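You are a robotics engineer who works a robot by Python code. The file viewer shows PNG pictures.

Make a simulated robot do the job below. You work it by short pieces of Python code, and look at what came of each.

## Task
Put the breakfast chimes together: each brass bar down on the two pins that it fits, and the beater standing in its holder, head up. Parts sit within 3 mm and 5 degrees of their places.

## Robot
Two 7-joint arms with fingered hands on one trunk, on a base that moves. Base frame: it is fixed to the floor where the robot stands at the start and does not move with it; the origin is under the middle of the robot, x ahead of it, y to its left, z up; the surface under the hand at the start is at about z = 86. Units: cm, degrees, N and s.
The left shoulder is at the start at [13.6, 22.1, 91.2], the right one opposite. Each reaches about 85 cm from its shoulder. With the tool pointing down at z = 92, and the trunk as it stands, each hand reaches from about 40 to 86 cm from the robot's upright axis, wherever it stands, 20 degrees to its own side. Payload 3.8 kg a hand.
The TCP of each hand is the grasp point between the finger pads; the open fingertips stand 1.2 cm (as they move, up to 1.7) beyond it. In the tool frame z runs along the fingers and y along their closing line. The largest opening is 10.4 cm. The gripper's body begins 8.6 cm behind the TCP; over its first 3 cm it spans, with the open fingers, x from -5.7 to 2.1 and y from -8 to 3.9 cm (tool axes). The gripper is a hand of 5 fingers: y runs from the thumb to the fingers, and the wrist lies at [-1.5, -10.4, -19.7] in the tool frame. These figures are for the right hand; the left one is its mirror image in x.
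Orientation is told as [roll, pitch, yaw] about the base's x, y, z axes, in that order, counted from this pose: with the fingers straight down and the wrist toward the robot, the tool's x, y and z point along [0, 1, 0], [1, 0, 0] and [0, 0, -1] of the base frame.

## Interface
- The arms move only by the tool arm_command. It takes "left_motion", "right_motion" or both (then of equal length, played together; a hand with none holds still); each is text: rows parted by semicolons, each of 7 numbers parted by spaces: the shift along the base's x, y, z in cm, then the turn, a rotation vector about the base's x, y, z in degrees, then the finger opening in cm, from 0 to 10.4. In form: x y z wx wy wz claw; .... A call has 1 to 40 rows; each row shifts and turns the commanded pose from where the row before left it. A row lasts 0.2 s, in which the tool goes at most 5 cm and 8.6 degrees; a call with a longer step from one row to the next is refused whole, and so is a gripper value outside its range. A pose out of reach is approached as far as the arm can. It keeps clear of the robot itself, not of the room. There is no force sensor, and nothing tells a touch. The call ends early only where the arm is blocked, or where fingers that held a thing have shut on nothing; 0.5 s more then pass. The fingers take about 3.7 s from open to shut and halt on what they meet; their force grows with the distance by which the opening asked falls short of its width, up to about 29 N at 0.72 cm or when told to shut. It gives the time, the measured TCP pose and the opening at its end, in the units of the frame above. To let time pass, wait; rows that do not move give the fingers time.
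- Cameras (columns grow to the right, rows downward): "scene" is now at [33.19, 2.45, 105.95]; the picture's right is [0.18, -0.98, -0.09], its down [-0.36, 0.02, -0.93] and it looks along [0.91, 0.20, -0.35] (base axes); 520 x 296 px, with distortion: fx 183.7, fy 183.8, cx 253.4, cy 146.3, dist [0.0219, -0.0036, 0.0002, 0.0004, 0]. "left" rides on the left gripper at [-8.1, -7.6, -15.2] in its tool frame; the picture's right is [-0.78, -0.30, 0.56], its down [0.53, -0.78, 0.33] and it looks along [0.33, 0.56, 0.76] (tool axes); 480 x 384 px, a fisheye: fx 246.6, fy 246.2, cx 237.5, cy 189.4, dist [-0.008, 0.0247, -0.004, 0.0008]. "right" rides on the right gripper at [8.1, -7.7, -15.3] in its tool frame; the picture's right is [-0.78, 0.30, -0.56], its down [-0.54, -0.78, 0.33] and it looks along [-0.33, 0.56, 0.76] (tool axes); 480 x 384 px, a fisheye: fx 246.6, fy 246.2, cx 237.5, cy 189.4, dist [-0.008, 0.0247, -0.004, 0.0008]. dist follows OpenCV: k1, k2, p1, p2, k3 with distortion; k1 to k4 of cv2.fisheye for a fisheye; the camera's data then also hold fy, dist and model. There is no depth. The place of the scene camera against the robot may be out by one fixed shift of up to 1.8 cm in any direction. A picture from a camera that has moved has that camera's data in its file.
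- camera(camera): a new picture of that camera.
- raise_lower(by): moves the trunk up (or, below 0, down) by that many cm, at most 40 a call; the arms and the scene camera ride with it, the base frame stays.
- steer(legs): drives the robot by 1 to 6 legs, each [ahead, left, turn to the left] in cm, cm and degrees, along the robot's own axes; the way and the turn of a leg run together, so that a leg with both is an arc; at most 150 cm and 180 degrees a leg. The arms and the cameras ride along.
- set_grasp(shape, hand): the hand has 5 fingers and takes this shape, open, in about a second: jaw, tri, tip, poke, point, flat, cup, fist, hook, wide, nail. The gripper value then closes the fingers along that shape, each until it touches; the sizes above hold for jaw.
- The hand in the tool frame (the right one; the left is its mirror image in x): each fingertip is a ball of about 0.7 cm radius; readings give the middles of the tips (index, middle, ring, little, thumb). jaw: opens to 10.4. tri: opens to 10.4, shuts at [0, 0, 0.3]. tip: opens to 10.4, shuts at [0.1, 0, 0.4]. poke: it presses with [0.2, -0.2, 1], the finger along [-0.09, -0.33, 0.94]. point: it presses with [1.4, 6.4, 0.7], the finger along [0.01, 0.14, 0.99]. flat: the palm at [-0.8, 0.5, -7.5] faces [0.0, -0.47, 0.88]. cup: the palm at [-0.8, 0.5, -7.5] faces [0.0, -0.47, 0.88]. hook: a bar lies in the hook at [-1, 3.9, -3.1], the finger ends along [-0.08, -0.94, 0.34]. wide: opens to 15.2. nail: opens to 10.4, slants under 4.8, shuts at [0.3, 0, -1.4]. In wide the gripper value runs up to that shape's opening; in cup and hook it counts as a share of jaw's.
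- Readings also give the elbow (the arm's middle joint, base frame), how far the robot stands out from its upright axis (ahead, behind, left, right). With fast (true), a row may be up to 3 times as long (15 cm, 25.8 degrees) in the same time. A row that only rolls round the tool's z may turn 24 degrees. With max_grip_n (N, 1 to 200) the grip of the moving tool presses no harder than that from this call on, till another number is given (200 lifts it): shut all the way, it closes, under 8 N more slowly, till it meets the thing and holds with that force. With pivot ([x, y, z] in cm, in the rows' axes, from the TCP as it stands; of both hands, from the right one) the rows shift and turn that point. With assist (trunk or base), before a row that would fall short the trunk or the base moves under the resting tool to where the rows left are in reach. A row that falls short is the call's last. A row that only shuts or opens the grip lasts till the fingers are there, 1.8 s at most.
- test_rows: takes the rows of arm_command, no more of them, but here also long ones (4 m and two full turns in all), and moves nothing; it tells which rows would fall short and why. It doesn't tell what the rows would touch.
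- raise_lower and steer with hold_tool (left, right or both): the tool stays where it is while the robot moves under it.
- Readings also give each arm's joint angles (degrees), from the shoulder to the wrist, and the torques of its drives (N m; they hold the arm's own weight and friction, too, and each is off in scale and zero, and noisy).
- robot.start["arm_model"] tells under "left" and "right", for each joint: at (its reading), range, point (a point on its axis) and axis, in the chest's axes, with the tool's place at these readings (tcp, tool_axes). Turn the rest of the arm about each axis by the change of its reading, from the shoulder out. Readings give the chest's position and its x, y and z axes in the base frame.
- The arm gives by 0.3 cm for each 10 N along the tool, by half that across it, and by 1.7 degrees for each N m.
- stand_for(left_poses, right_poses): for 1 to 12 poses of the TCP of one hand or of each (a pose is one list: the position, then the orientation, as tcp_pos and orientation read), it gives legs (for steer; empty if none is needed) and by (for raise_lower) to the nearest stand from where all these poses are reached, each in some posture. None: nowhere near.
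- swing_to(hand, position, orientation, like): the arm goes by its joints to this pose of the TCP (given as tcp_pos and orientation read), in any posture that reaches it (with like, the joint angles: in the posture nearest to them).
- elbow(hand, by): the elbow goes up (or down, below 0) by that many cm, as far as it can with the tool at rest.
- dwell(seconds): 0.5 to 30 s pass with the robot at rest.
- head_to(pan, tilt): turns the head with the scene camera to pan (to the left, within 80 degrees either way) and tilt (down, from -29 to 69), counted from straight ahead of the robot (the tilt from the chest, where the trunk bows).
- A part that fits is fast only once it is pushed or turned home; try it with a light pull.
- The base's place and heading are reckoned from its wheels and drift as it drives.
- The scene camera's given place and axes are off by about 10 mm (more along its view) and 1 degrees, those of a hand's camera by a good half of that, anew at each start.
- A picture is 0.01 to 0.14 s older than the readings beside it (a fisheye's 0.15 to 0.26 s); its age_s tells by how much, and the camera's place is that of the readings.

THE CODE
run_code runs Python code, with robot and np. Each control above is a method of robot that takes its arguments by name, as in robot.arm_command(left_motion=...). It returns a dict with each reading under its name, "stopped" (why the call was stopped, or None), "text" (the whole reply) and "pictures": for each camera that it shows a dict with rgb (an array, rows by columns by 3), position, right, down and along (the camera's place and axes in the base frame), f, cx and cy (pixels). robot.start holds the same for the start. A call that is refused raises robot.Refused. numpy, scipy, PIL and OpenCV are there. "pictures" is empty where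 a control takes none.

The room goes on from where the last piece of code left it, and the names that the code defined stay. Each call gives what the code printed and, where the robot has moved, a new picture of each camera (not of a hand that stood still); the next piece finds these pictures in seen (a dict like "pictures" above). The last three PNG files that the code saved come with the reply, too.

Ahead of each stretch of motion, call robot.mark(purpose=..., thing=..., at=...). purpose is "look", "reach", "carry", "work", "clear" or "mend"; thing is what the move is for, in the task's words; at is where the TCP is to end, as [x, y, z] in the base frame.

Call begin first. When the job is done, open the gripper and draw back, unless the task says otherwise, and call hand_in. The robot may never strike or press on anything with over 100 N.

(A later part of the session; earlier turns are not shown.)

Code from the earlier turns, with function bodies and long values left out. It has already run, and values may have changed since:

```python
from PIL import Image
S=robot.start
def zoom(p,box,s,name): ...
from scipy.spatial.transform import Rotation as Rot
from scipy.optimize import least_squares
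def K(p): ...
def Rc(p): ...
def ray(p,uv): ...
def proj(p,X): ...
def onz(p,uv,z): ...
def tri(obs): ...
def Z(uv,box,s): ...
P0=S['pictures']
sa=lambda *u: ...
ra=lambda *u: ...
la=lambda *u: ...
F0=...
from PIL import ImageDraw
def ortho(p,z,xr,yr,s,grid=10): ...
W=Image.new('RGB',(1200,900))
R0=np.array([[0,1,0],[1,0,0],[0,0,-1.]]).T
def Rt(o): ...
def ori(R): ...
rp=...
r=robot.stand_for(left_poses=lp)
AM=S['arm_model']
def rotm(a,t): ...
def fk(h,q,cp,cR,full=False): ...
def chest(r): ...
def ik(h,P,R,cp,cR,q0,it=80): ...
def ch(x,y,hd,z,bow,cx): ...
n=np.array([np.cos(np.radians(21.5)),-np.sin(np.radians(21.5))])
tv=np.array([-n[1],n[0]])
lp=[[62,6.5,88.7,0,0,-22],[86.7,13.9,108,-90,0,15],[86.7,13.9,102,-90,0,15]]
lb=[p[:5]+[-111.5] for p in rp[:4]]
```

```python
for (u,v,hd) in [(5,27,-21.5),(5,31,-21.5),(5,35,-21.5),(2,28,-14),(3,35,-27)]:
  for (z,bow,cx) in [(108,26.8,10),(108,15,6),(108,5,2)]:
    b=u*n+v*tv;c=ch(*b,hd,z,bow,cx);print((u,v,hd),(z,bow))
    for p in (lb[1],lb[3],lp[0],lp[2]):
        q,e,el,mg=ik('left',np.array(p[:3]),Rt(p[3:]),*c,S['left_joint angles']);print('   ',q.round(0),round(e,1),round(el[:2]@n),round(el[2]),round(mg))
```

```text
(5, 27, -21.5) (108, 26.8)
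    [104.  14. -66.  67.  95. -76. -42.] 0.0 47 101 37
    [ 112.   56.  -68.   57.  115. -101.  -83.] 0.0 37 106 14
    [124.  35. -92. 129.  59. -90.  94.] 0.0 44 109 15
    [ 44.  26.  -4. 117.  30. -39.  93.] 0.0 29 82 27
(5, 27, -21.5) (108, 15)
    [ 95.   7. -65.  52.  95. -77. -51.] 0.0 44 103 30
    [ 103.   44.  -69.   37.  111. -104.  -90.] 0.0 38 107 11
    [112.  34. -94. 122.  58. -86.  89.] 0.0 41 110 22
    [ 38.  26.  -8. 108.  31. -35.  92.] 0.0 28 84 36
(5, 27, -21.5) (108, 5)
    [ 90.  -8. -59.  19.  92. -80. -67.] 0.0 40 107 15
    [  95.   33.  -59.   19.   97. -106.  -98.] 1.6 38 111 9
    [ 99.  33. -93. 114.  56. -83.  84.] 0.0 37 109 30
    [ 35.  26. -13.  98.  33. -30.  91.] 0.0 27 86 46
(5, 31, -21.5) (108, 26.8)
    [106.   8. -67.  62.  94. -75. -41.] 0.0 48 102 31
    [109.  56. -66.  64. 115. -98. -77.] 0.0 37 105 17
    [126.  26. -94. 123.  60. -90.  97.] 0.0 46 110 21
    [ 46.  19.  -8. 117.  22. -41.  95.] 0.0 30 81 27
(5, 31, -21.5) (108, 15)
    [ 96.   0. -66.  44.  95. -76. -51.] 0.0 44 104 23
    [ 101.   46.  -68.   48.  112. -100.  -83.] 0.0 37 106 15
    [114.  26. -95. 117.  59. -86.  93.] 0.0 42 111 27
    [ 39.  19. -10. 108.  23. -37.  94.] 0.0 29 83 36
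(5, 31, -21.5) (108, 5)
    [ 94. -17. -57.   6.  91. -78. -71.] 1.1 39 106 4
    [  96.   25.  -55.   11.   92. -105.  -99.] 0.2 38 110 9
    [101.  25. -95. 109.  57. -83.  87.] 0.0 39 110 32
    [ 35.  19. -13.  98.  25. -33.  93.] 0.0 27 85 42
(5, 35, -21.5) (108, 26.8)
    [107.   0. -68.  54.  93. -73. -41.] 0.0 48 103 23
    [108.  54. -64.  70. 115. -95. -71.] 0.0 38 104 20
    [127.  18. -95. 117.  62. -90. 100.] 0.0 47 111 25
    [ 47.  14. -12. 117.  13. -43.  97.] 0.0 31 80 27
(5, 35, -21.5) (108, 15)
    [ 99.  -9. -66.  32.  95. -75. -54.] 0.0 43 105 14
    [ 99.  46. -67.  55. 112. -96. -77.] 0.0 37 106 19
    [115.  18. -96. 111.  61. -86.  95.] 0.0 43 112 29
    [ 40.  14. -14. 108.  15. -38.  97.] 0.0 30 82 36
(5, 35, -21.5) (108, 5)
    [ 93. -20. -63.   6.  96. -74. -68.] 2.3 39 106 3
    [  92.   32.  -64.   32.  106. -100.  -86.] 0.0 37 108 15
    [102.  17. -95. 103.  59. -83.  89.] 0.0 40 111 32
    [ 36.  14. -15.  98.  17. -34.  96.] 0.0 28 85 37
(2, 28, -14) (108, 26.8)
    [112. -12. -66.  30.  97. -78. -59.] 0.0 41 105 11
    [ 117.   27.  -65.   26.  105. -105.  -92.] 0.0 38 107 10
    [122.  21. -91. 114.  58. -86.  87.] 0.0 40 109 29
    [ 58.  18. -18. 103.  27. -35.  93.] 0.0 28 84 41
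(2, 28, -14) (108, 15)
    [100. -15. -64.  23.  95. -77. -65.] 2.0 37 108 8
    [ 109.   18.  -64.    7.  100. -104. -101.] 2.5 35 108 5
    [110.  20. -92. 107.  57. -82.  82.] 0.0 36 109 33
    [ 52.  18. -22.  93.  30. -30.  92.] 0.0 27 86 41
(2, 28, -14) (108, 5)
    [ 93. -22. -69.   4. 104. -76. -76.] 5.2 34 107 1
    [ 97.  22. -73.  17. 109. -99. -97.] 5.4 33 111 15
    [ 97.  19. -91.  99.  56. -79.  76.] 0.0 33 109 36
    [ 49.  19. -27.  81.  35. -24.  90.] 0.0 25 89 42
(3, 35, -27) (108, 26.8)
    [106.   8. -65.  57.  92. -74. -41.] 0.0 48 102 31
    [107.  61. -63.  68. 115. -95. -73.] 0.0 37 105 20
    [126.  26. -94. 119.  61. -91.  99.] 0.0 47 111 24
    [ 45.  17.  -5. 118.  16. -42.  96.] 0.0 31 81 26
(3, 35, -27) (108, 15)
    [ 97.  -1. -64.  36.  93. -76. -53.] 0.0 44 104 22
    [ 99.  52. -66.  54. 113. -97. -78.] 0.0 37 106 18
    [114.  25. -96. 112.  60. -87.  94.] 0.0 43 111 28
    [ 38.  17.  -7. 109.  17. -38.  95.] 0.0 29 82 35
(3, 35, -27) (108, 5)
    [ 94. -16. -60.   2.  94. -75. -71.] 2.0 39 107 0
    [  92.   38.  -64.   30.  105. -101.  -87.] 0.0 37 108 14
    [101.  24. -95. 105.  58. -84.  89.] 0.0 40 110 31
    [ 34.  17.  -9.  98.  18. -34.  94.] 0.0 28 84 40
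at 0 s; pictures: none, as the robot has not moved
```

```python
robot.mark(purpose="reach",thing="brass bars (stand square to the table)",at=[75.5,40.5,129.5])
r=robot.raise_lower(by=16); print(r['text'])
```

```text
time_s: 2.5
left_tcp_pos: [50.56, 34.52, 130.34]
left_orientation: [-0.1, 0.2, -0.1]
left_grip_width: 10.33
left_shape: jaw
left_fingertips: [[-0.61, 5.79, 0.33], [1.13, 5.92, 0.39], [2.82, 5.98, 0.0], [4.36, 5.73, -1.86], [-0.03, -5.92, 0.2]]
left_joint angles: [127.5, 48.6, -53.6, 71.9, 73.6, -114.8, 17.6]
left_joint torques: [12.47, -3.71, 3.67, 0.6, -0.24, 0.55, 0.03]
left_elbow: [23.97, 42.29, 122.14]
right_tcp_pos: [54.65, -14.38, 129.49]
right_orientation: [0.1, 0.1, 0.0]
right_grip_width: 10.35
right_shape: jaw
right_fingertips: [[0.65, 5.77, 0.33], [-1.07, 5.9, 0.46], [-2.78, 5.92, -0.04], [-4.37, 5.6, -1.85], [0.03, -5.95, 0.22]]
right_joint angles: [134.2, 28.7, -70.0, 69.9, -99.4, 106.0, -140.6]
right_joint torques: [13.26, -1.11, 5.49, -2.69, -0.66, -0.46, 0.11]
right_elbow: [28.1, -33.55, 126.86]
trunk travel left (down, up): [-19.1, 26.5]
robot x, y, heading: [0.33, 0.16, -0.0]
stands out: [62.2, 32.0, 49.6, 41.4]
chest position: [2.47, -0.19, 111.66]
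chest axes: [[0.9827, 0.0, -0.185], [0.0, 1.0, 0.0], [0.185, 0.0, 0.9827]]
head pan, tilt: [11.8, -5.7]
at 3 s; pictures: scene, right, left
```

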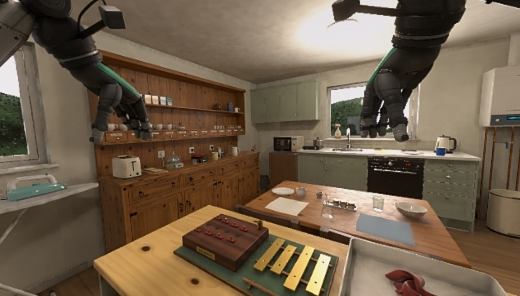

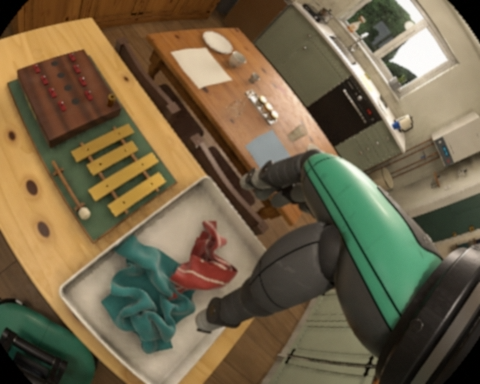

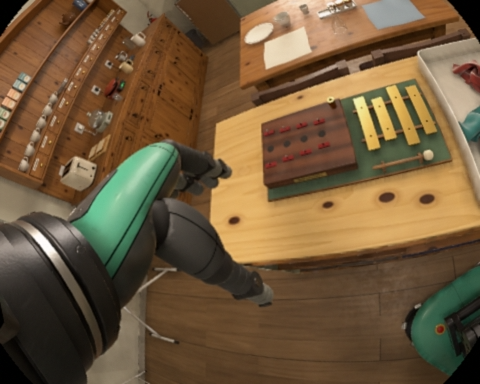

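```python
P1={k:dict(v) for k,v in seen.items()}; S1=r
for (u,v,hd) in [(5,31,-21.5),(7,29,-21.5),(7,31,-21.5),(7,33,-21.5),(6,34,-25)]:
    b=u*n+v*tv;c=ch(*b,hd,111.66,10.66,2.14);print((u,v,hd))
    for p in (lb[1],lb[3],lb[4],lp[0],lp[2]):
        q,e,el,mg=ik('left',np.array(p[:3]),Rt(p[3:]),*c,S1['left_joint angles']);print('   ',q.round(0),round(e,1),round(el[:2]@n),round(el[2]),round(mg))
W=Image.new('RGB',(1200,1100))
W.paste(ortho(P1['left'],20,(-40,70),(-40,80),5),(0,0));W.paste(ortho(P1['right'],20,(-40,70),(-60,60),5),(600,0))
W.paste(ortho(P1['left'],0,(-40,70),(-20,100),5),(0,550));W.paste(ortho(P1['left'],86,(0,110),(-40,80),5),(600,550));W.save('a.png')
zoom(P0['scene'],(40,150,240,296),5,'b.png')
```

```text
(5, 31, -21.5)
Traceback (most recent call last):
  File "code9", line 5, in <module>
    for p in (lb[1],lb[3],lb[4],lp[0],lp[2]):
                          ~~^^^
IndexError: list index out of range
at 3 s; pictures: none, as the robot has not moved
```

```python
lb=[p[:5]+[-111.5] for p in rp]
for (u,v,hd) in [(5,31,-21.5),(7,29,-21.5),(7,31,-21.5),(7,33,-21.5),(6,34,-25)]:
    b=u*n+v*tv;c=ch(*b,hd,111.66,10.66,2.14);print((u,v,hd))
    for p in (lb[1],lb[3],lb[4],lp[0],lp[2]):
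        q,e,el,mg=ik('left',np.array(p[:3]),Rt(p[3:]),*c,S1['left_joint angles']);print('   ',q.round(0),round(e,1),round(el[:2]@n),round(el[2]),round(mg))
W=Image.new('RGB',(1200,1100))
W.paste(ortho(P1['left'],20,(-40,70),(-40,80),5),(0,0));W.paste(ortho(P1['right'],20,(-40,70),(-60,60),5),(600,0))
W.paste(ortho(P1['left'],0,(-40,70),(-20,100),5),(0,550));W.paste(ortho(P1['left'],86,(0,110),(-40,80),5),(600,550));W.save('a.png')
zoom(P0['scene'],(40,150,240,296),5,'b.png')
```

```text
(5, 31, -21.5)
    [ 97. -19. -52.   2.  86. -75. -75.] 1.0 39 109 0
    [  99.   26.  -59.   11.   96. -103. -101.] 0.0 38 112 9
    [ 104.   25.  -55.   11.   91. -107.  -98.] 0.3 38 114 8
    [100.  25. -93. 109.  51. -84.  87.] 0.0 39 110 31
    [ 37.  18. -12.  97.  26. -29.  89.] 0.0 26 87 41
(7, 29, -21.5)
    [ 89.  -2. -63.  36.  93. -75. -59.] 0.0 42 106 21
    [  94.   39.  -64.   32.  106. -101.  -93.] 0.0 37 109 14
    [ 101.   37.  -67.   28.  107. -105.  -92.] 0.0 38 112 10
    [100.  29. -94. 116.  51. -85.  89.] 0.0 40 111 28
    [ 33.  21. -10. 102.  29. -29.  88.] 0.0 26 87 42
(7, 31, -21.5)
    [ 90.  -7. -63.  30.  92. -75. -61.] 0.0 42 107 16
    [ 93.  40. -65.  39. 108. -99. -89.] 0.0 37 109 16
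    [ 100.   39.  -68.   36.  109. -103.  -87.] 0.0 37 112 12
    [101.  25. -95. 113.  52. -85.  90.] 0.0 41 111 30
    [ 34.  18. -11. 102.  24. -30.  90.] 0.0 27 86 41
(7, 33, -21.5)
    [ 93. -14. -60.  17.  91. -75. -65.] 0.0 41 109 9
    [ 92.  41. -64.  44. 108. -97. -85.] 0.0 37 109 18
    [  99.   40.  -67.   41.  110. -101.  -83.] 0.0 37 111 14
    [102.  21. -95. 110.  52. -85.  92.] 0.0 41 111 30
    [ 34.  15. -12. 102.  20. -31.  91.] 0.0 27 86 38
(6, 34, -25)
    [ 92. -10. -60.  20.  90. -74. -63.] 0.0 41 108 13
    [ 91.  46. -64.  47. 109. -96. -83.] 0.0 37 108 19
    [  98.   45.  -67.   45.  111. -100.  -81.] 0.0 37 111 15
    [102.  24. -95. 110.  52. -86.  92.] 0.0 42 111 29
    [ 33.  15.  -9. 103.  19. -31.  92.] 0.0 27 86 38
at 3 s; pictures: a.png, b.png
```

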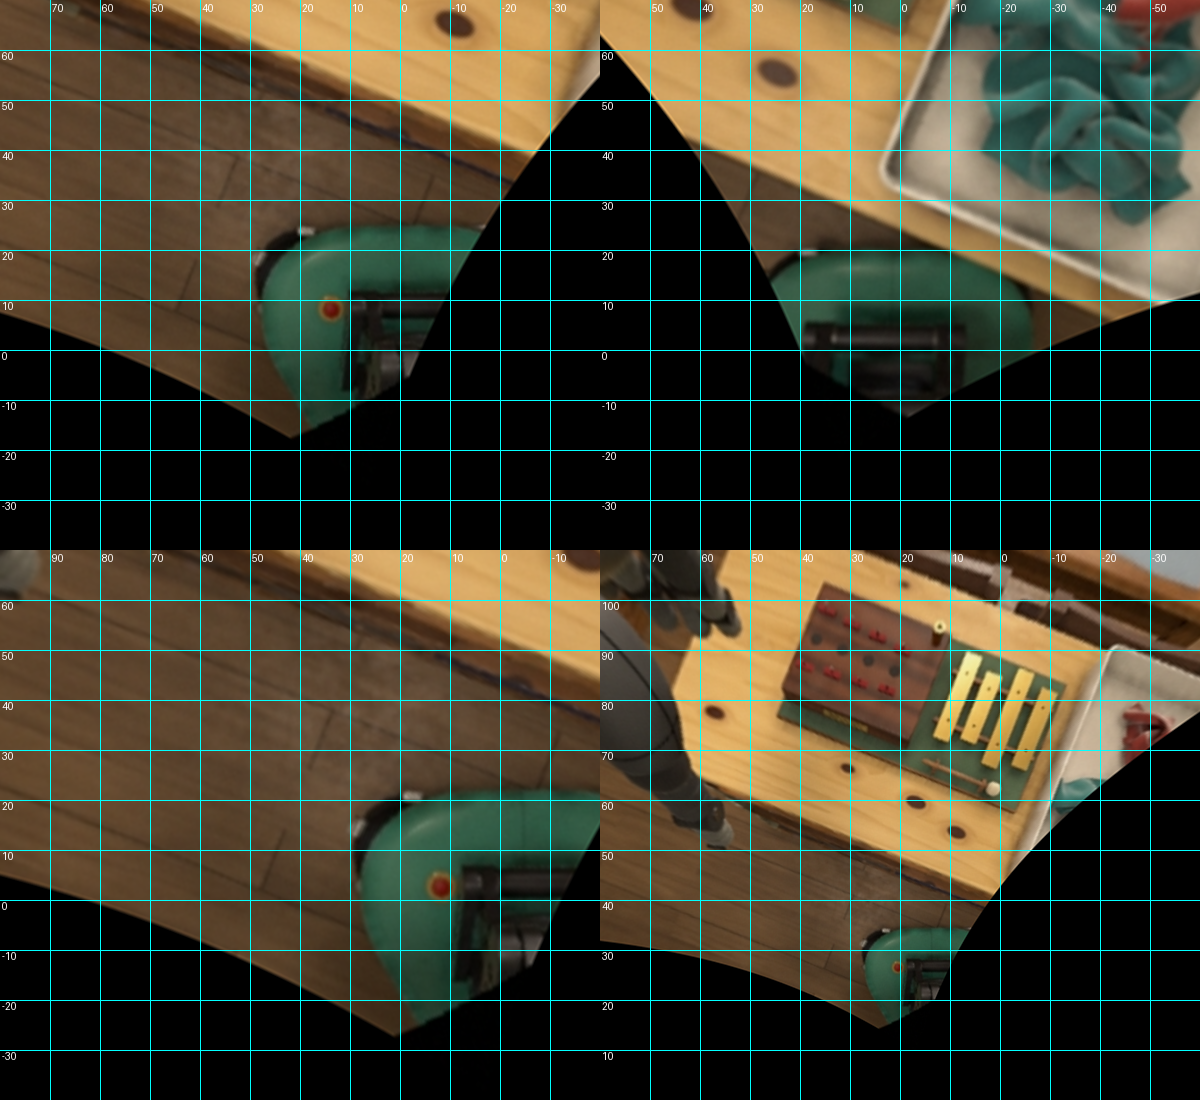

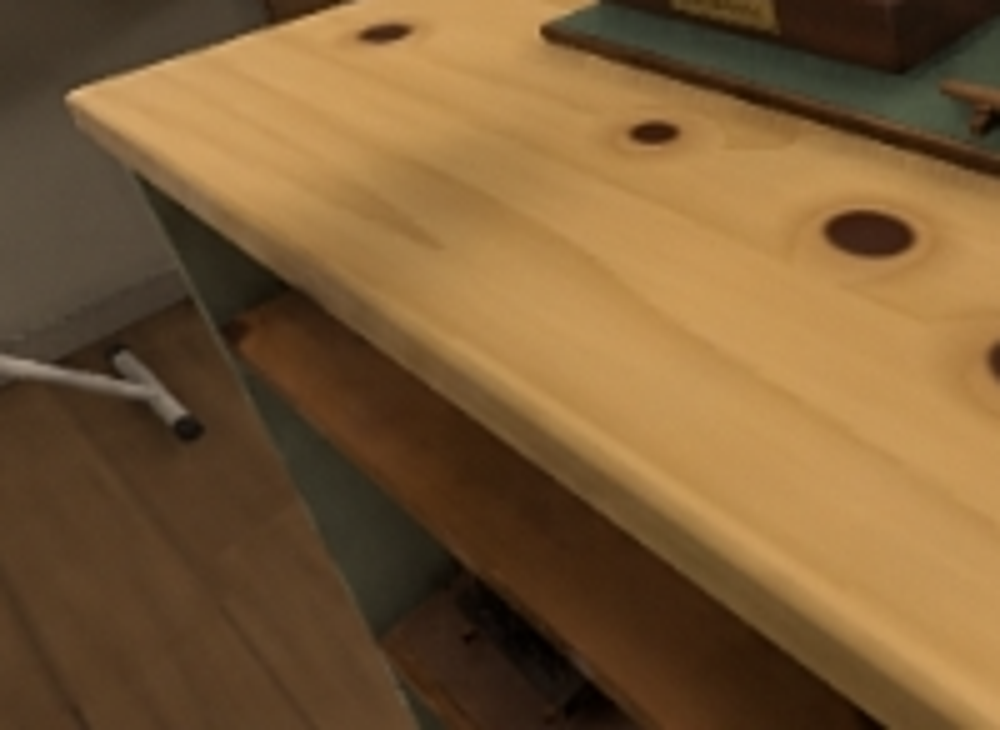

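```python
b=10*n+31.5*tv-np.array([0.33,0.16]);th=-22
al=rotm([0,0,1],np.radians(-th/2))[:2,:2]@b/np.sinc(np.radians(th/2)/np.pi)
print(al)
robot.mark(purpose="reach",thing="brass bars (stand square to the table)",at=[80.3,38.7,130.3])
r=robot.steer(legs=[[float(al[0]),float(al[1]),th]]); print(r['text'])
robot.mark(purpose="look",thing="chimes, bars and beater",at=[80.3,38.7,130.3])
r=robot.head_to(pan=12,tilt=28); print(r['text'])
```

```text
[15.37 29.11]
time_s: 5.3
left_tcp_pos: [80.61, 39.21, 130.64]
left_orientation: [-0.1, 0.1, -21.8]
left_grip_width: 10.33
left_shape: jaw
left_fingertips: [[-0.61, 5.79, 0.33], [1.13, 5.92, 0.39], [2.82, 5.98, 0.0], [4.36, 5.73, -1.86], [-0.03, -5.92, 0.2]]
left_joint angles: [127.7, 48.5, -53.6, 71.8, 73.7, -114.9, 17.6]
left_joint torques: [12.2, -3.71, 3.41, 0.81, -0.19, 0.63, 0.08]
left_elbow: [59.0, 56.22, 122.21]
right_tcp_pos: [66.15, -7.72, 129.76]
right_orientation: [0.1, -0.1, -21.7]
right_grip_width: 10.35
right_shape: jaw
right_fingertips: [[0.65, 5.77, 0.33], [-1.07, 5.9, 0.46], [-2.78, 5.92, -0.04], [-4.37, 5.6, -1.85], [0.03, -5.95, 0.22]]
right_joint angles: [134.3, 28.6, -70.0, 69.8, -99.4, 106.1, -140.6]
right_joint torques: [13.21, -0.77, 5.16, -2.52, -0.66, -0.56, 0.16]
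right_elbow: [34.75, -15.87, 126.71]
trunk travel left (down, up): [-19.1, 26.6]
robot x, y, heading: [21.19, 25.71, -21.5]
stands out: [62.0, 38.8, 49.6, 41.4]
chest position: [23.2, 24.9, 111.55]
chest axes: [[0.9134, -0.3629, -0.1842], [0.3693, 0.9293, 0.0003], [0.171, -0.0683, 0.9829]]
head pan, tilt: [11.8, -5.7]
time_s: 6.7
left_tcp_pos: [80.61, 39.22, 130.64]
left_orientation: [-0.1, 0.0, -21.8]
left_grip_width: 10.33
left_shape: jaw
left_fingertips: [[-0.61, 5.79, 0.33], [1.13, 5.92, 0.39], [2.82, 5.98, 0.0], [4.36, 5.73, -1.86], [-0.03, -5.92, 0.2]]
left_joint angles: [127.7, 48.5, -53.6, 71.8, 73.6, -114.9, 17.6]
left_joint torques: [11.9, -3.42, 3.3, 0.8, -0.17, 0.65, 0.08]
left_elbow: [59.0, 56.22, 122.21]
right_tcp_pos: [66.16, -7.69, 129.77]
right_orientation: [0.1, -0.1, -21.7]
right_grip_width: 10.35
right_shape: jaw
right_fingertips: [[0.65, 5.77, 0.33], [-1.07, 5.9, 0.46], [-2.78, 5.92, -0.04], [-4.37, 5.6, -1.85], [0.03, -5.95, 0.22]]
right_joint angles: [134.3, 28.7, -70.0, 69.8, -99.4, 106.1, -140.6]
right_joint torques: [13.04, -0.71, 4.98, -2.42, -0.67, -0.55, 0.14]
right_elbow: [34.75, -15.87, 126.71]
trunk travel left (down, up): [-19.1, 26.6]
robot x, y, heading: [21.18, 25.7, -21.5]
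stands out: [62.0, 38.8, 49.6, 41.4]
chest position: [23.21, 24.92, 111.55]
chest axes: [[0.9134, -0.3629, -0.1843], [0.3692, 0.9293, -0.0001], [0.1713, -0.068, 0.9829]]
head pan, tilt: [12.0, 28.0]
at 7 s; pictures: scene, right, left
```

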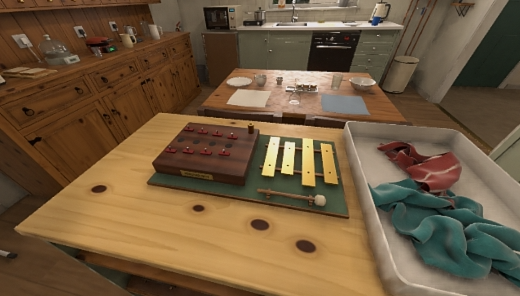

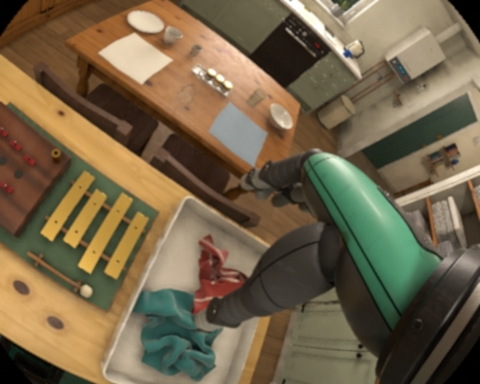

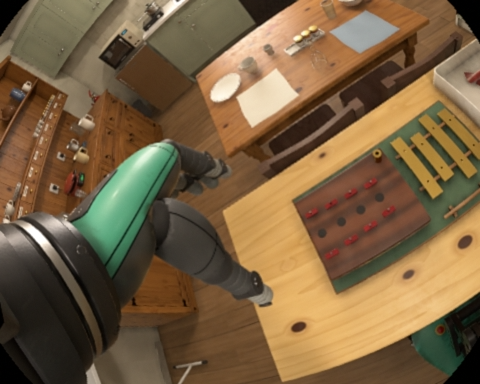

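```python
P2={k:dict(v) for k,v in seen.items()}; S2=r
from scipy.interpolate import CubicSpline, PchipInterpolator
from scipy.spatial.transform import RotationSpline
CMD={'p':np.array(r['left_tcp_pos']),'R':Rt(r['left_orientation']),'g':10.4}
def plan(wps,step=3.0,astep=6.0,nmin=2,start=None):
    st=start or CMD
    ps=[st['p']]+[np.array(w[0],float) for w in wps]
    Rs=[st['R']]+[(Rt(w[1]) if np.ndim(w[1])==1 else w[1]) for w in wps]
    gs=[st['g']]+[w[2] for w in wps]
    rv=[Rot.from_matrix(R@Rs[0].T).as_rotvec() for R in Rs]
    d=[max(np.linalg.norm(ps[i+1]-ps[i])/step,np.degrees(np.linalg.norm(rv[i+1]-rv[i]))/astep,1e-3) for i in range(len(wps))]
    T=np.r_[0,np.cumsum(d)];N=max(nmin,int(np.ceil(T[-1]*1.25)))
    s=np.linspace(0,1,N+1);s=0.4*s+0.6*(3*s**2-2*s**3);t=s*T[-1]
    P=PchipInterpolator(T,np.array(ps))(t);RV=PchipInterpolator(T,np.array(rv))(t);G=np.interp(t,T,gs)
    rows=[]
    for i in range(N):
        w=(Rot.from_rotvec(RV[i+1])*Rot.from_rotvec(RV[i]).inv()).as_rotvec(degrees=True)
        rows.append(np.r_[P[i+1]-P[i],w,G[i+1]])
    return rows,{'p':ps[-1],'R':Rs[-1],'g':gs[-1]}
def txt(rows): return '; '.join(' '.join('%.4f'%x for x in r) for r in rows)
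VIEWS=[]
def snap(r,tag,cams=('left','scene'),k=4):
    v={'tag':tag,'r':r}
    for c in cams:
        ps=[robot.camera(camera=c)['pictures'][c] for i in range(k)]
        p=dict(ps[-1]);p['rgb']=np.mean([q['rgb'] for q in ps[1:]],0).round().astype(np.uint8);p['all']=ps
        v[c]=p
    VIEWS.append(v);return v
def show(r):
    print('t',r['time_s'],'stop',r['stopped'],'tcp',r['left_tcp_pos'],r['left_orientation'],'cmd',CMD['p'],ori(CMD['R']),'grip',r['left_grip_width'])
    print(' q',r['left_joint angles'],'elbow',r['left_elbow'],'chest',r['chest position']);print(' tips',r['left_fingertips']);print(' tq',r['left_joint torques'])
def go(wps,step=3.0,astep=6.0,nmin=2,**kw):
    rows,end=plan(wps,step,astep,nmin)
    r=robot.arm_command(left_motion=txt(rows),**kw);CMD.update(end);show(r)
    if r['stopped']: print(r['text'])
    return r
def test(wps,start=None):
    st=start or CMD;rows=[];p,R=st['p'],st['R']
    for w in wps:
        R2=Rt(w[1]) if np.ndim(w[1])==1 else w[1]
        rows.append(np.r_[np.array(w[0])-p,Rot.from_matrix(R2@R.T).as_rotvec(degrees=True),w[2]]);p,R=np.array(w[0]),R2
    print(robot.test_rows(left_motion=txt(rows))['text'])
Y=[0,0,-111.5]
test([([80,33,113],[0,0,-62],8),([79,22,102],[0,0,-98],6),([78.1,9,95],Y,4.5),([78.1,9,88.5],Y,4.5),([78.1,9,97],Y,4.5),([86.8,35.3,97],Y,4.5),([86.8,35.3,92.5],Y,4.5),([86.8,35.3,97],Y,4.5),([72,-5.6,97],Y,4.5),([72,-5.6,88],Y,4.5)])
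```

```text
every row is in reach
left fingertips at the last pose, as now bent (base frame): [[69.3, -10.8, 87.7], [70.8, -11.5, 87.6], [72.3, -12.2, 88.0], [73.9, -12.5, 89.9], [74.1, -0.1, 87.8]]
at 7 s; pictures: scene
```

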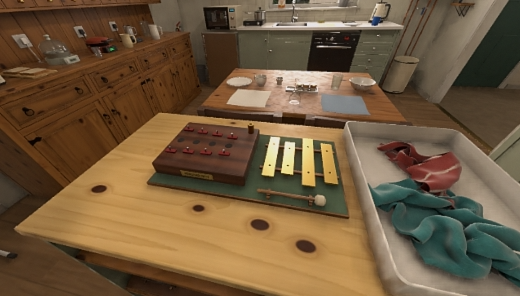

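```python
v0=snap(S2,'stand',cams=('left','scene','right'))
for p in v0['left']['all']: print(p['position'],p['along'].round(4),p['age_s'])
print(np.std([q['rgb'].astype(float) for q in v0['left']['all']],0).mean())
np.set_printoptions(precision=3)
for rr,p in((S,P0['left']),(S1,P1['left']),(S2,P2['left'])):
    R=Rt(rr['left_orientation']);print(R.T@(p['position']-rr['left_tcp_pos']),(R.T@Rc(p)).T.ravel())
CT=R.T@(p['position']-rr['left_tcp_pos']);CR=R.T@Rc(p)
def mkcam(base,pos,R):
    q=dict(base);q['position']=np.array(pos);q['right'],q['down'],q['along']=R.T;return q
def camat(P,o): R=Rt(o);return mkcam(P0['left'],np.array(P)+R@CT,R@CR)
X0={k:tri(list(zip([P0['scene'],P0['right'],P0['left']],v)))[0] for k,v in F0.items()}
W=Image.new('RGB',(1440,768))
for i,(P,o) in enumerate([([77,30,113],[0,0,-55]),([76,26,105],[0,0,-75]),([78,30,103],[0,0,-85]),([79,22,102],[0,0,-98]),([78.1,9,95],Y),([84.9,30.7,95],Y)]):
    im=Image.fromarray(P0['left']['rgb']);d=ImageDraw.Draw(im);c=camat(P,o)
    for k,X in X0.items():
        u=proj(c,X);d.ellipse([u[0]-2,u[1]-2,u[0]+2,u[1]+2],fill=(0,0,255));d.text(tuple(u),k)
    W.paste(im,(i%3*480,i//3*384))
W.save('a.png')
```

```text
[ 70.51  34.41 145.82] [ 0.64  0.1  -0.76] 0.188
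[ 70.51  34.41 145.82] [ 0.64  0.1  -0.76] 0.188
[ 70.51  34.41 145.82] [ 0.64  0.1  -0.76] 0.188
[ 70.51  34.41 145.82] [ 0.64  0.1  -0.76] 0.188
5.465919442622733
[ -8.153  -7.607 -15.381] [-0.778 -0.294  0.555  0.533 -0.777  0.335  0.332  0.557  0.761]
[ -8.049  -7.459 -15.13 ] [-0.777 -0.296  0.556  0.534 -0.777  0.334  0.333  0.556  0.762]
[ -8.243  -7.591 -15.166] [-0.777 -0.297  0.555  0.534 -0.777  0.332  0.333  0.554  0.763]
at 7 s; pictures: a.png
```

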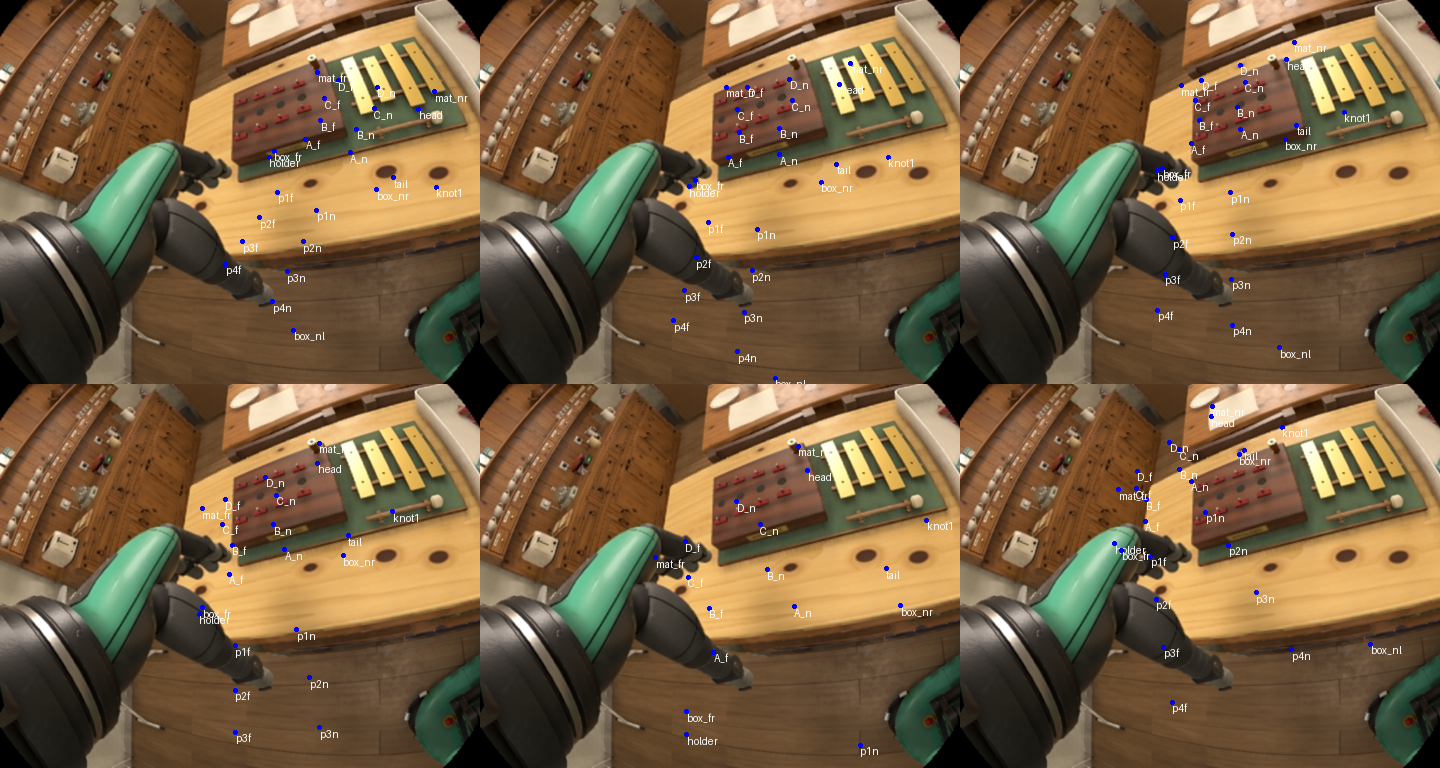

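```python
robot.mark(purpose="reach",thing="brass bar nearest the box",at=[78.1,9.0,88.3])
r=go([([80,34,113],[0,0,-52],8.5)],step=3.3,astep=5.8); v1=snap(r,'w1',k=7)
r=go([([79.5,26,103],[0,0,-82],6.5)],step=3.3,astep=5.8); v2=snap(r,'w2',k=7)
zoom(v1['left'],(160,30,480,350),4,'a.png');zoom(v2['left'],(160,30,480,384),4,'b.png')
```

```text
t 8.5 stop None tcp [79.97, 33.95, 112.85] [0.1, 0.3, -51.9] cmd [ 80.  34. 113.] [  0.   0. -52.] grip 8.8
 q [105.0, 67.2, -58.4, 97.6, 95.7, -88.3, 2.3] elbow [56.99, 63.14, 113.68] chest [23.22, 24.91, 111.54]
 tips [[-0.58, 5.06, 0.5], [1.12, 4.95, 0.35], [2.63, 5.03, -0.03], [4.2, 4.9, -1.52], [-0.02, -4.87, 0.3]]
 tq [11.17, -0.82, 6.13, -0.57, -0.03, 0.74, 0.05]
t 10.4 stop None tcp [79.32, 26.06, 102.89] [-0.2, -0.1, -81.9] cmd [ 79.5  26.  103. ] [  0.   0. -82.] grip 6.32
 q [94.4, 59.5, -62.4, 93.9, 104.5, -78.9, -25.1] elbow [59.73, 59.81, 110.38] chest [23.2, 24.95, 111.54]
 tips [[-0.56, 3.84, 0.45], [1.13, 3.88, 0.34], [2.66, 3.95, 0.05], [4.14, 4.26, -1.19], [0.01, -4.0, 0.36]]
 tq [12.98, 1.47, 6.94, 0.74, 0.36, 0.68, 0.11]
at 10 s; pictures: scene, left, a.png, b.png
```

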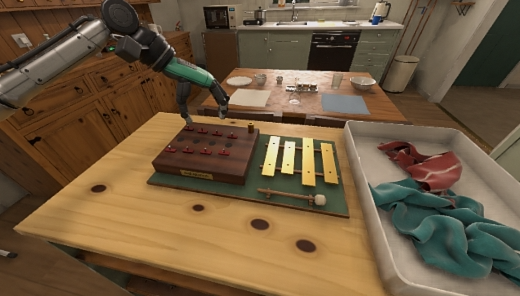

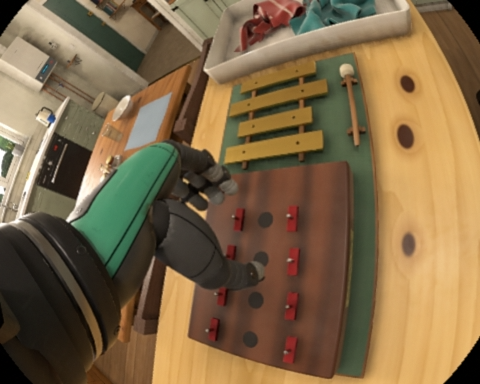

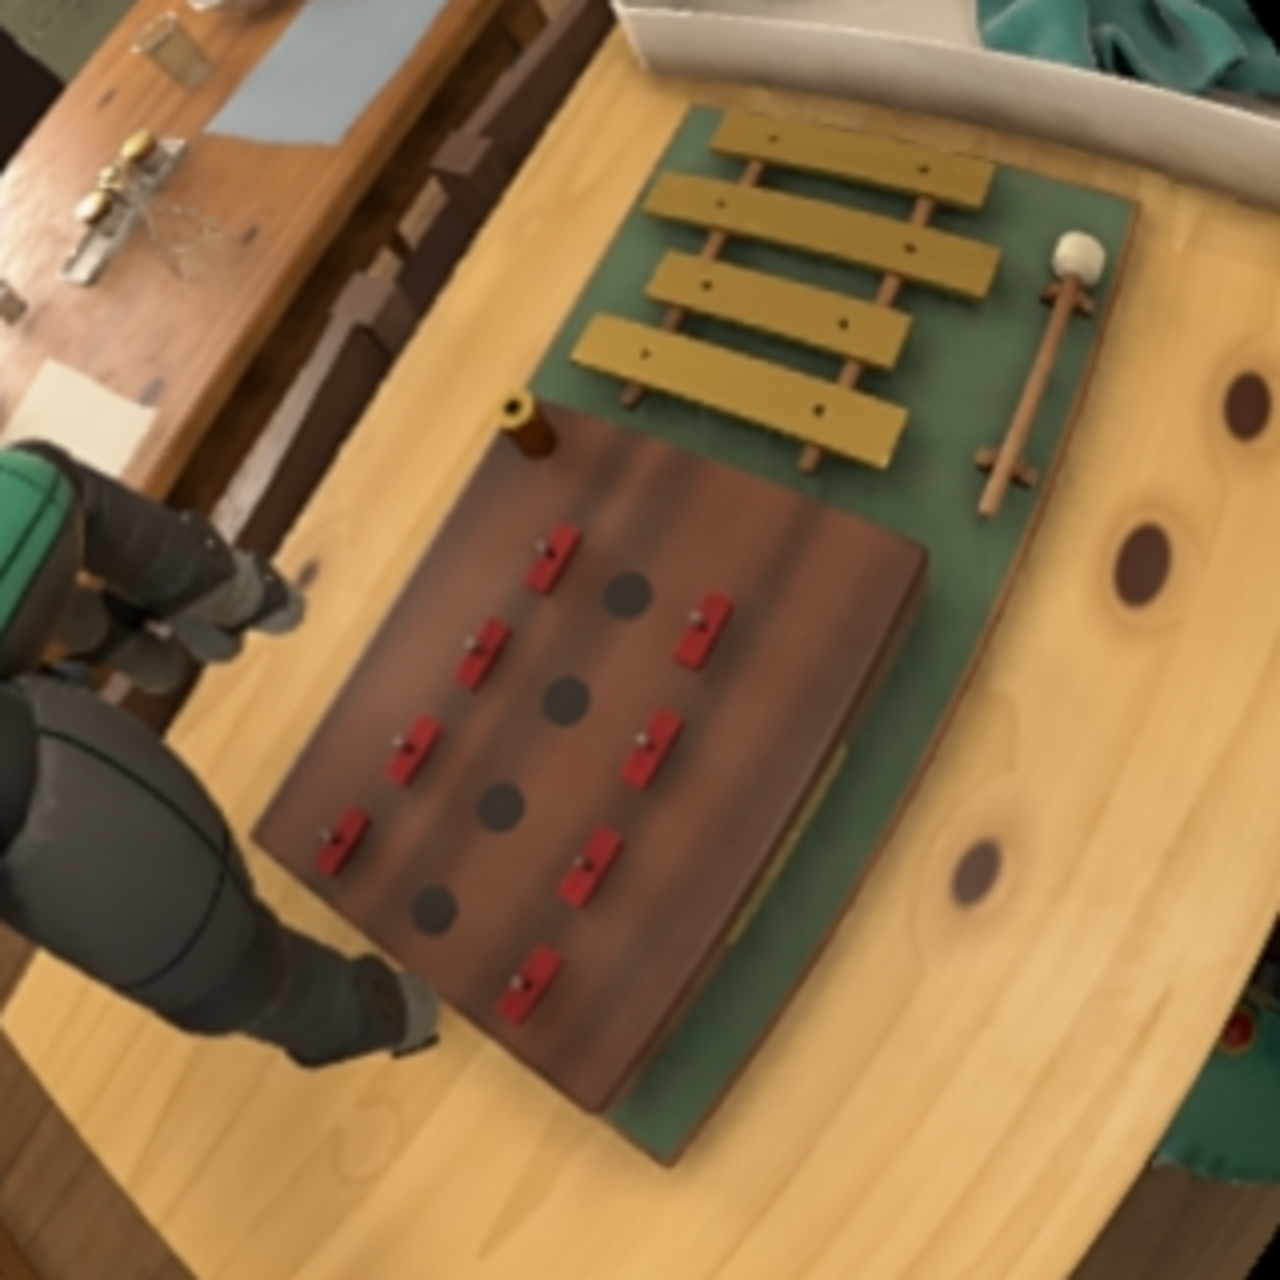

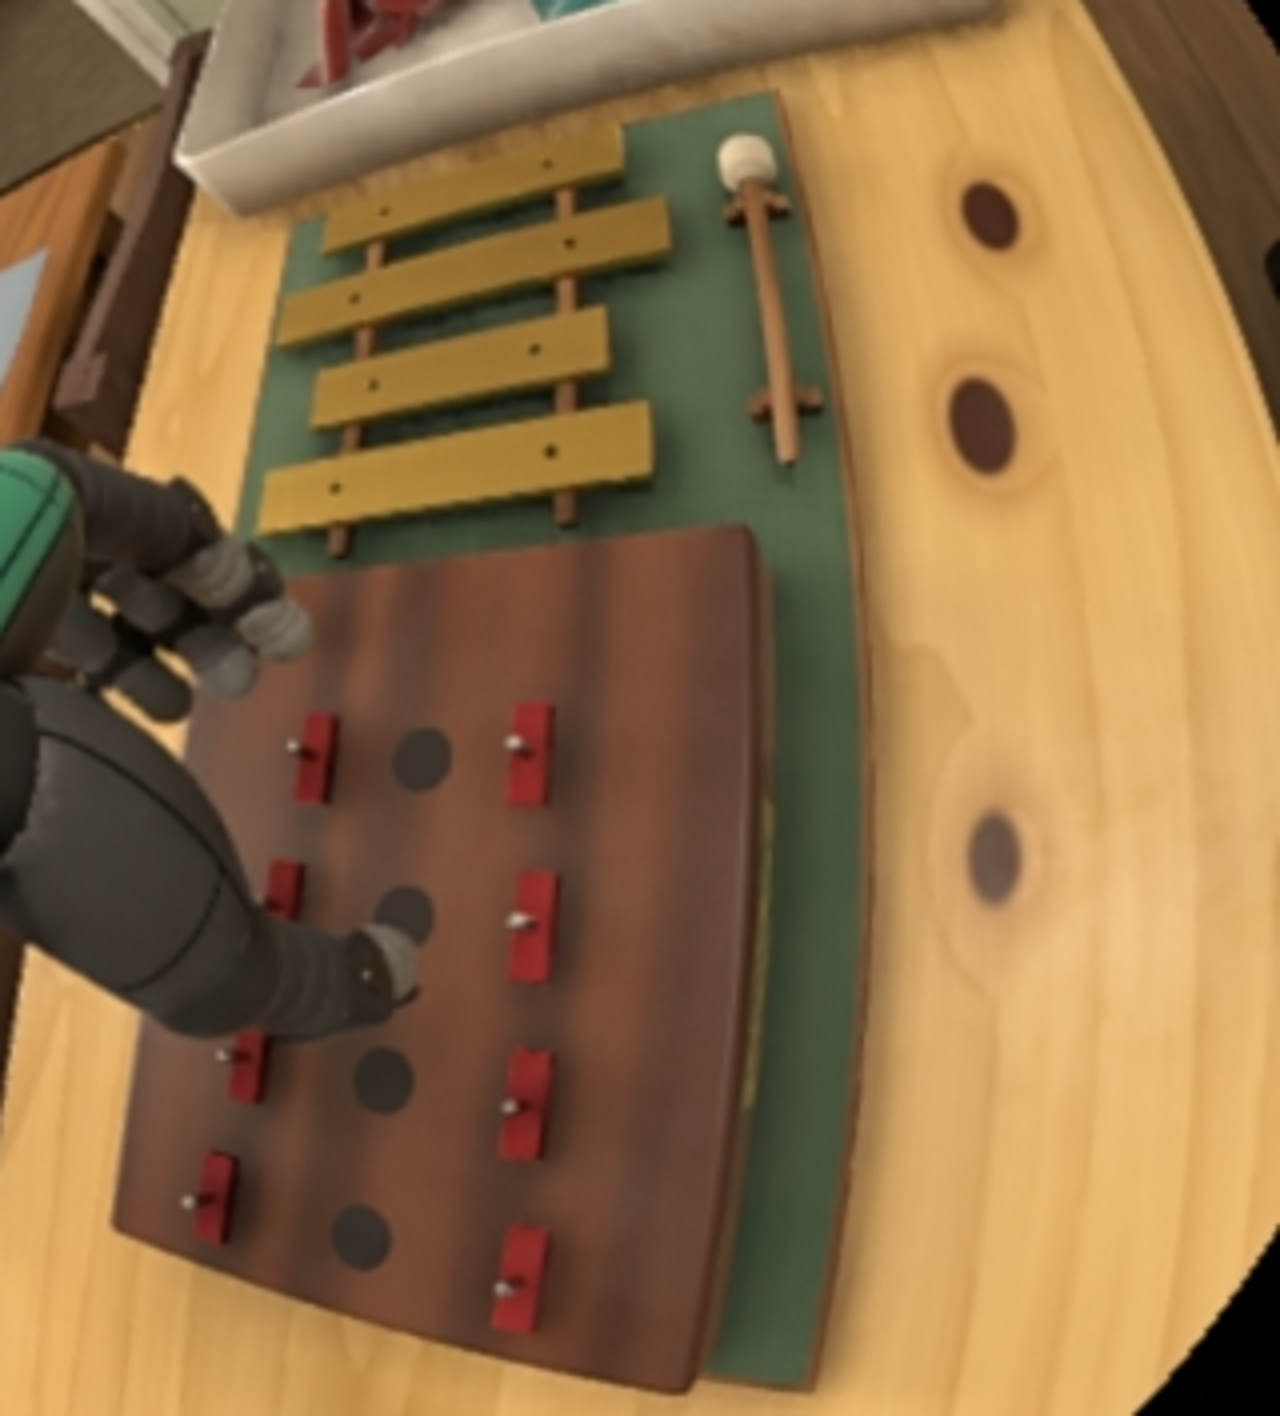

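```python
za=lambda *u:Z(u,(160,30),4)
OB={}  # view name -> (cam, pic, premove, {feat:uv})
for i,c in enumerate(('scene','right','left')):
    OB[c+'P0']=(c,P0[c],1,{k:v[i] for k,v in F0.items() if k[0] in 'ABCDp' or k in('holder','knot1','head')})
OB['v1']=('left',v1['left'],0,dict(A_n=za(818,410),A_f=za(645,353),B_n=za(843,323),B_f=za(706,285),C_n=za(909,247),C_f=za(721,203),D_n=za(923,169),D_f=za(773,138),
  p1n=za(695,617),p1f=za(541,547),p2n=za(642,739),p2f=za(471,647),p3n=za(579,866),p3f=za(396,745),p4n=za(516,987),p4f=za(327,839),holder=za(513,406),knot1=za(1143,565),head=za(1078,257),
  d1=za(627,595),d2=za(565,701),d3=za(500,807),d4=za(434,910),knot2=za(1247,405),knot0=za(976,874)))
OB['v2']=('left',v2['left'],0,dict(A_n=za(550,451),A_f=za(335,488),B_n=za(534,349),B_f=za(373,385),C_n=za(570,243),C_f=za(354,298),D_n=za(546,163),D_f=za(384,211),
  p1n=za(513,742),p1f=za(294,746),p2n=za(516,920),p3n=za(509,1106),p3f=za(223,1056),p4n=za(502,1289),p4f=za(188,1202),knot1=za(982,426),head=za(747,162),
  d1=za(421,759),d3=za(383,1080),d4=za(360,1238),knot2=za(990,216),knot0=za(994,858)))
for c in ('scene','right','left'):
    OB[c+'P1']=(c,P1[c],1,{});OB[c+'v0']=(c,v0[c],0,{})
CAMS=['left','right','scene']
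def rv(x): return Rot.from_rotvec(np.radians(x)).as_matrix()
def corr(p,e,w=None,b=None):
    R=Rc(p);pos=p['position']+R@e[:3];R=R@rv(e[3:])
    if w is not None: pos=pos+w[:3];R=rv(w[3:])@R
    if b is not None:
        Rb=rv([0,0,b[2]]);pos=Rb@pos+np.r_[b[:2],0];R=Rb@R
    return mkcam(p,pos,R)
def BA(sig=0.3,groups=(),verbose=True):
    names=sorted({k for o in OB.values() for k in o[3]});names=[k for k in names if sum(k in o[3] for o in OB.values())>=2]
    vn=list(OB)
    X=np.array([tri([(o[1],o[3][k]) for o in OB.values() if k in o[3]])[0] for k in names])
    idx={v:[names.index(k) for k in OB[v][3] if k in names] for v in vn};uv={v:np.array([OB[v][3][k] for k in OB[v][3] if k in names]) for v in vn}
    wt=np.array([0.3 if (k.startswith('knot') or k in('head','holder')) else 0.5 if k[0]=='p' else 1 for k in names])
    def unp(x): return x[:18].reshape(3,6),x[18:21],x[21:21+6*len(vn)].reshape(-1,6),x[21+6*len(vn):].reshape(-1,3)
    def cams(x):
        E,b,Wv,X=unp(x);return {v:corr(OB[v][1],E[CAMS.index(OB[v][0])],Wv[i],b if OB[v][2] else None) for i,v in enumerate(vn)}
    def res(x):
        E,b,Wv,X=unp(x);cs=cams(x);o=[]
        for v in vn:
            if idx[v]: o.append(((proj(cs[v],X[idx[v]])-uv[v])*wt[idx[v],None]).ravel()/sig)
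        o=[np.concatenate(o)];o[0]=o[0]/(1+(o[0]/2)**2)**0.25
        o+=[(E/np.array([[.4]*3+[.6]*3]*2+[[1]*3+[1]*3])).ravel(),b/[1,1,1],(Wv/([.06]*3+[.08]*3)).ravel()]
        for g in groups:
            z=X[[names.index(k) for k in g if k in names],2];o.append((z-z.mean())/0.01)
        return np.concatenate(o)
    s=least_squares(res,np.r_[np.zeros(21+6*len(vn)),X.ravel()],method='lm')
    E,b,Wv,X=unp(s.x);cs=cams(s.x);sd=np.sqrt(np.diag(np.linalg.inv(s.jac.T@s.jac)))
    if verbose:
        print('E',E,'\nsd',sd[:6],'b',b)
        for i,v in enumerate(vn):
            if idx[v]: print(v,len(idx[v]),'rms %.2f'%np.sqrt(np.mean((proj(cs[v],X[idx[v]])-uv[v])**2)),Wv[i])
        print('sdX',sd[-3:])
    return E,cs,dict(zip(names,X))
GR=[[a+'_'+e for a in 'ABCD' for e in 'nf'],['p%d%s'%(i,e) for i in(1,2,3,4) for e in 'nf'],['d1','d2','d3','d4'],['knot0','knot1','knot2']]
E,CS,XW=BA(0.4,GR)
for k,x in XW.items(): print(k,x)
```

```text
E [[-0.007  0.683 -0.792  0.332  0.709  0.464]
 [-0.048 -0.373  0.778  0.505  0.443 -0.232]
 [ 0.208  0.184 -2.761 -0.686  0.963 -0.464]] 
sd [0.251 0.25  0.273 0.279 0.221 0.31 ] b [0.55  0.397 0.112]
sceneP0 19 rms 0.22 [-0.009 -0.003  0.003 -0.006  0.004 -0.004]
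rightP0 19 rms 0.23 [ 0.016 -0.001 -0.011 -0.006 -0.01   0.006]
leftP0 19 rms 0.17 [-0.005  0.005 -0.014  0.033  0.014 -0.011]
v1 24 rms 0.22 [-0.032 -0.014  0.006 -0.05   0.04   0.043]
v2 22 rms 0.18 [ 0.03   0.013  0.016  0.008 -0.022 -0.046]
sdX [0.291 0.253 0.463]
A_f [83.368  6.787 87.936]
A_n [74.317 10.542 87.936]
B_f [80.281  2.534 87.935]
B_n [73.08   5.533 87.936]
C_f [79.673 -3.254 87.936]
C_n [69.435  0.99  87.935]
D_f [76.559 -8.008 87.936]
D_n [68.247 -4.591 87.935]
d1 [81.665 21.292 91.117]
d3 [85.635 30.884 91.117]
d4 [87.646 35.702 91.117]
head [60.755  1.853 87.845]
holder [87.054 13.586 94.273]
knot0 [65.973 30.51  85.284]
knot1 [58.957 16.665 85.284]
knot2 [52.755  8.421 85.284]
p1f [85.283 19.761 92.702]
p1n [78.086 22.729 92.702]
p2f [87.766 24.42  92.701]
p2n [79.523 27.758 92.702]
p3f [90.315 29.024 92.701]
p3n [81.143 32.786 92.702]
p4f [92.828 33.581 92.701]
p4n [82.613 37.854 92.701]
at 10 s; pictures: none, as the robot has not moved
```

```python
def tcpfk(r): return fk('left',r['left_joint angles'],*chest(r))
for rr,p in((S,P0['left']),(S1,P1['left']),(v0['r'],v0['left']),(v1['r'],v1['left']),(v2['r'],v2['left'])):
    R=Rt(rr['left_orientation']);Pf,Rf=tcpfk(rr);print(R.T@(p['position']-rr['left_tcp_pos']),Rf.T@(p['position']-Pf),Rot.from_matrix(R.T@Rc(p)@CR.T).as_rotvec(degrees=True),Rot.from_matrix(Rf.T@Rc(p)@CR.T).as_rotvec(degrees=True))
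CT=np.array([-8.1,-7.6,-15.22])
CR=Rot.from_matrix([Rt(rr['left_orientation']).T@Rc(p) for rr,p in((S,P0['left']),(S1,P1['left']),(v0['r'],v0['left']),(v1['r'],v1['left']),(v2['r'],v2['left']))]).mean().as_matrix()
def toolcam(p,e): return corr(mkcam(p,CT,CR),e)
def crop(p,box,s):
    im=Image.fromarray(p['rgb']).crop(box);return im.resize((int(im.width*s),int(im.height*s)),Image.BICUBIC)
def Zi(uv,box,s): return (np.array(uv)-np.array(box[:2])+0.5)*s-0.5
def gam(p,g=0.6): q=dict(p);q['rgb']=(255*(p['rgb']/255.)**g).astype(np.uint8);return q
W=Image.new('RGB',(1440,1040))
for i,v in enumerate((v0,v1,v2)):
    c=toolcam(v['left'],E[0]);T=np.array(v['r']['left_fingertips'])
    for j,cen in enumerate((proj(c,T[1]),proj(c,T[4]))):
        box=(int(cen[0])-30,int(cen[1])-32,int(cen[0])+30,int(cen[1])+33);im=crop(gam(v['left']),box,8);d=ImageDraw.Draw(im)
        for t in T:
            u=Zi(proj(c,t),box,8);rad=8*246.6*0.7/np.linalg.norm(t-c['position']);d.ellipse([u[0]-rad,u[1]-rad,u[0]+rad,u[1]+rad],outline=(0,255,255))
        W.paste(im,(480*i,520*j));print(i,j,box)
W.save('a.png')
```

```text
[ -8.153  -7.607 -15.381] [ -8.064  -7.532 -15.304] [-0.185 -0.113 -0.04 ] [-0.095 -0.039 -0.001]
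[ -8.049  -7.459 -15.13 ] [ -7.866  -7.527 -15.031] [-0.112 -0.024  0.025] [-0.052  0.002  0.089]
[ -8.243  -7.591 -15.166] [ -8.249  -7.631 -15.292] [0. 0. 0.] [-0.033  0.037  0.076]
[ -8.066  -7.505 -15.285] [ -8.141  -7.497 -15.381] [-0.106  0.076  0.185] [-0.08   0.109  0.034]
[ -7.916  -7.466 -15.326] [ -8.088  -7.436 -15.227] [-0.017 -0.077 -0.027] [-0.054  0.024  0.071]
0 0 (178, 147, 238, 212)
0 1 (231, 264, 291, 329)
1 0 (180, 155, 240, 220)
1 1 (226, 251, 286, 316)
2 0 (183, 164, 243, 229)
2 1 (222, 240, 282, 305)
at 10 s; pictures: a.png
```

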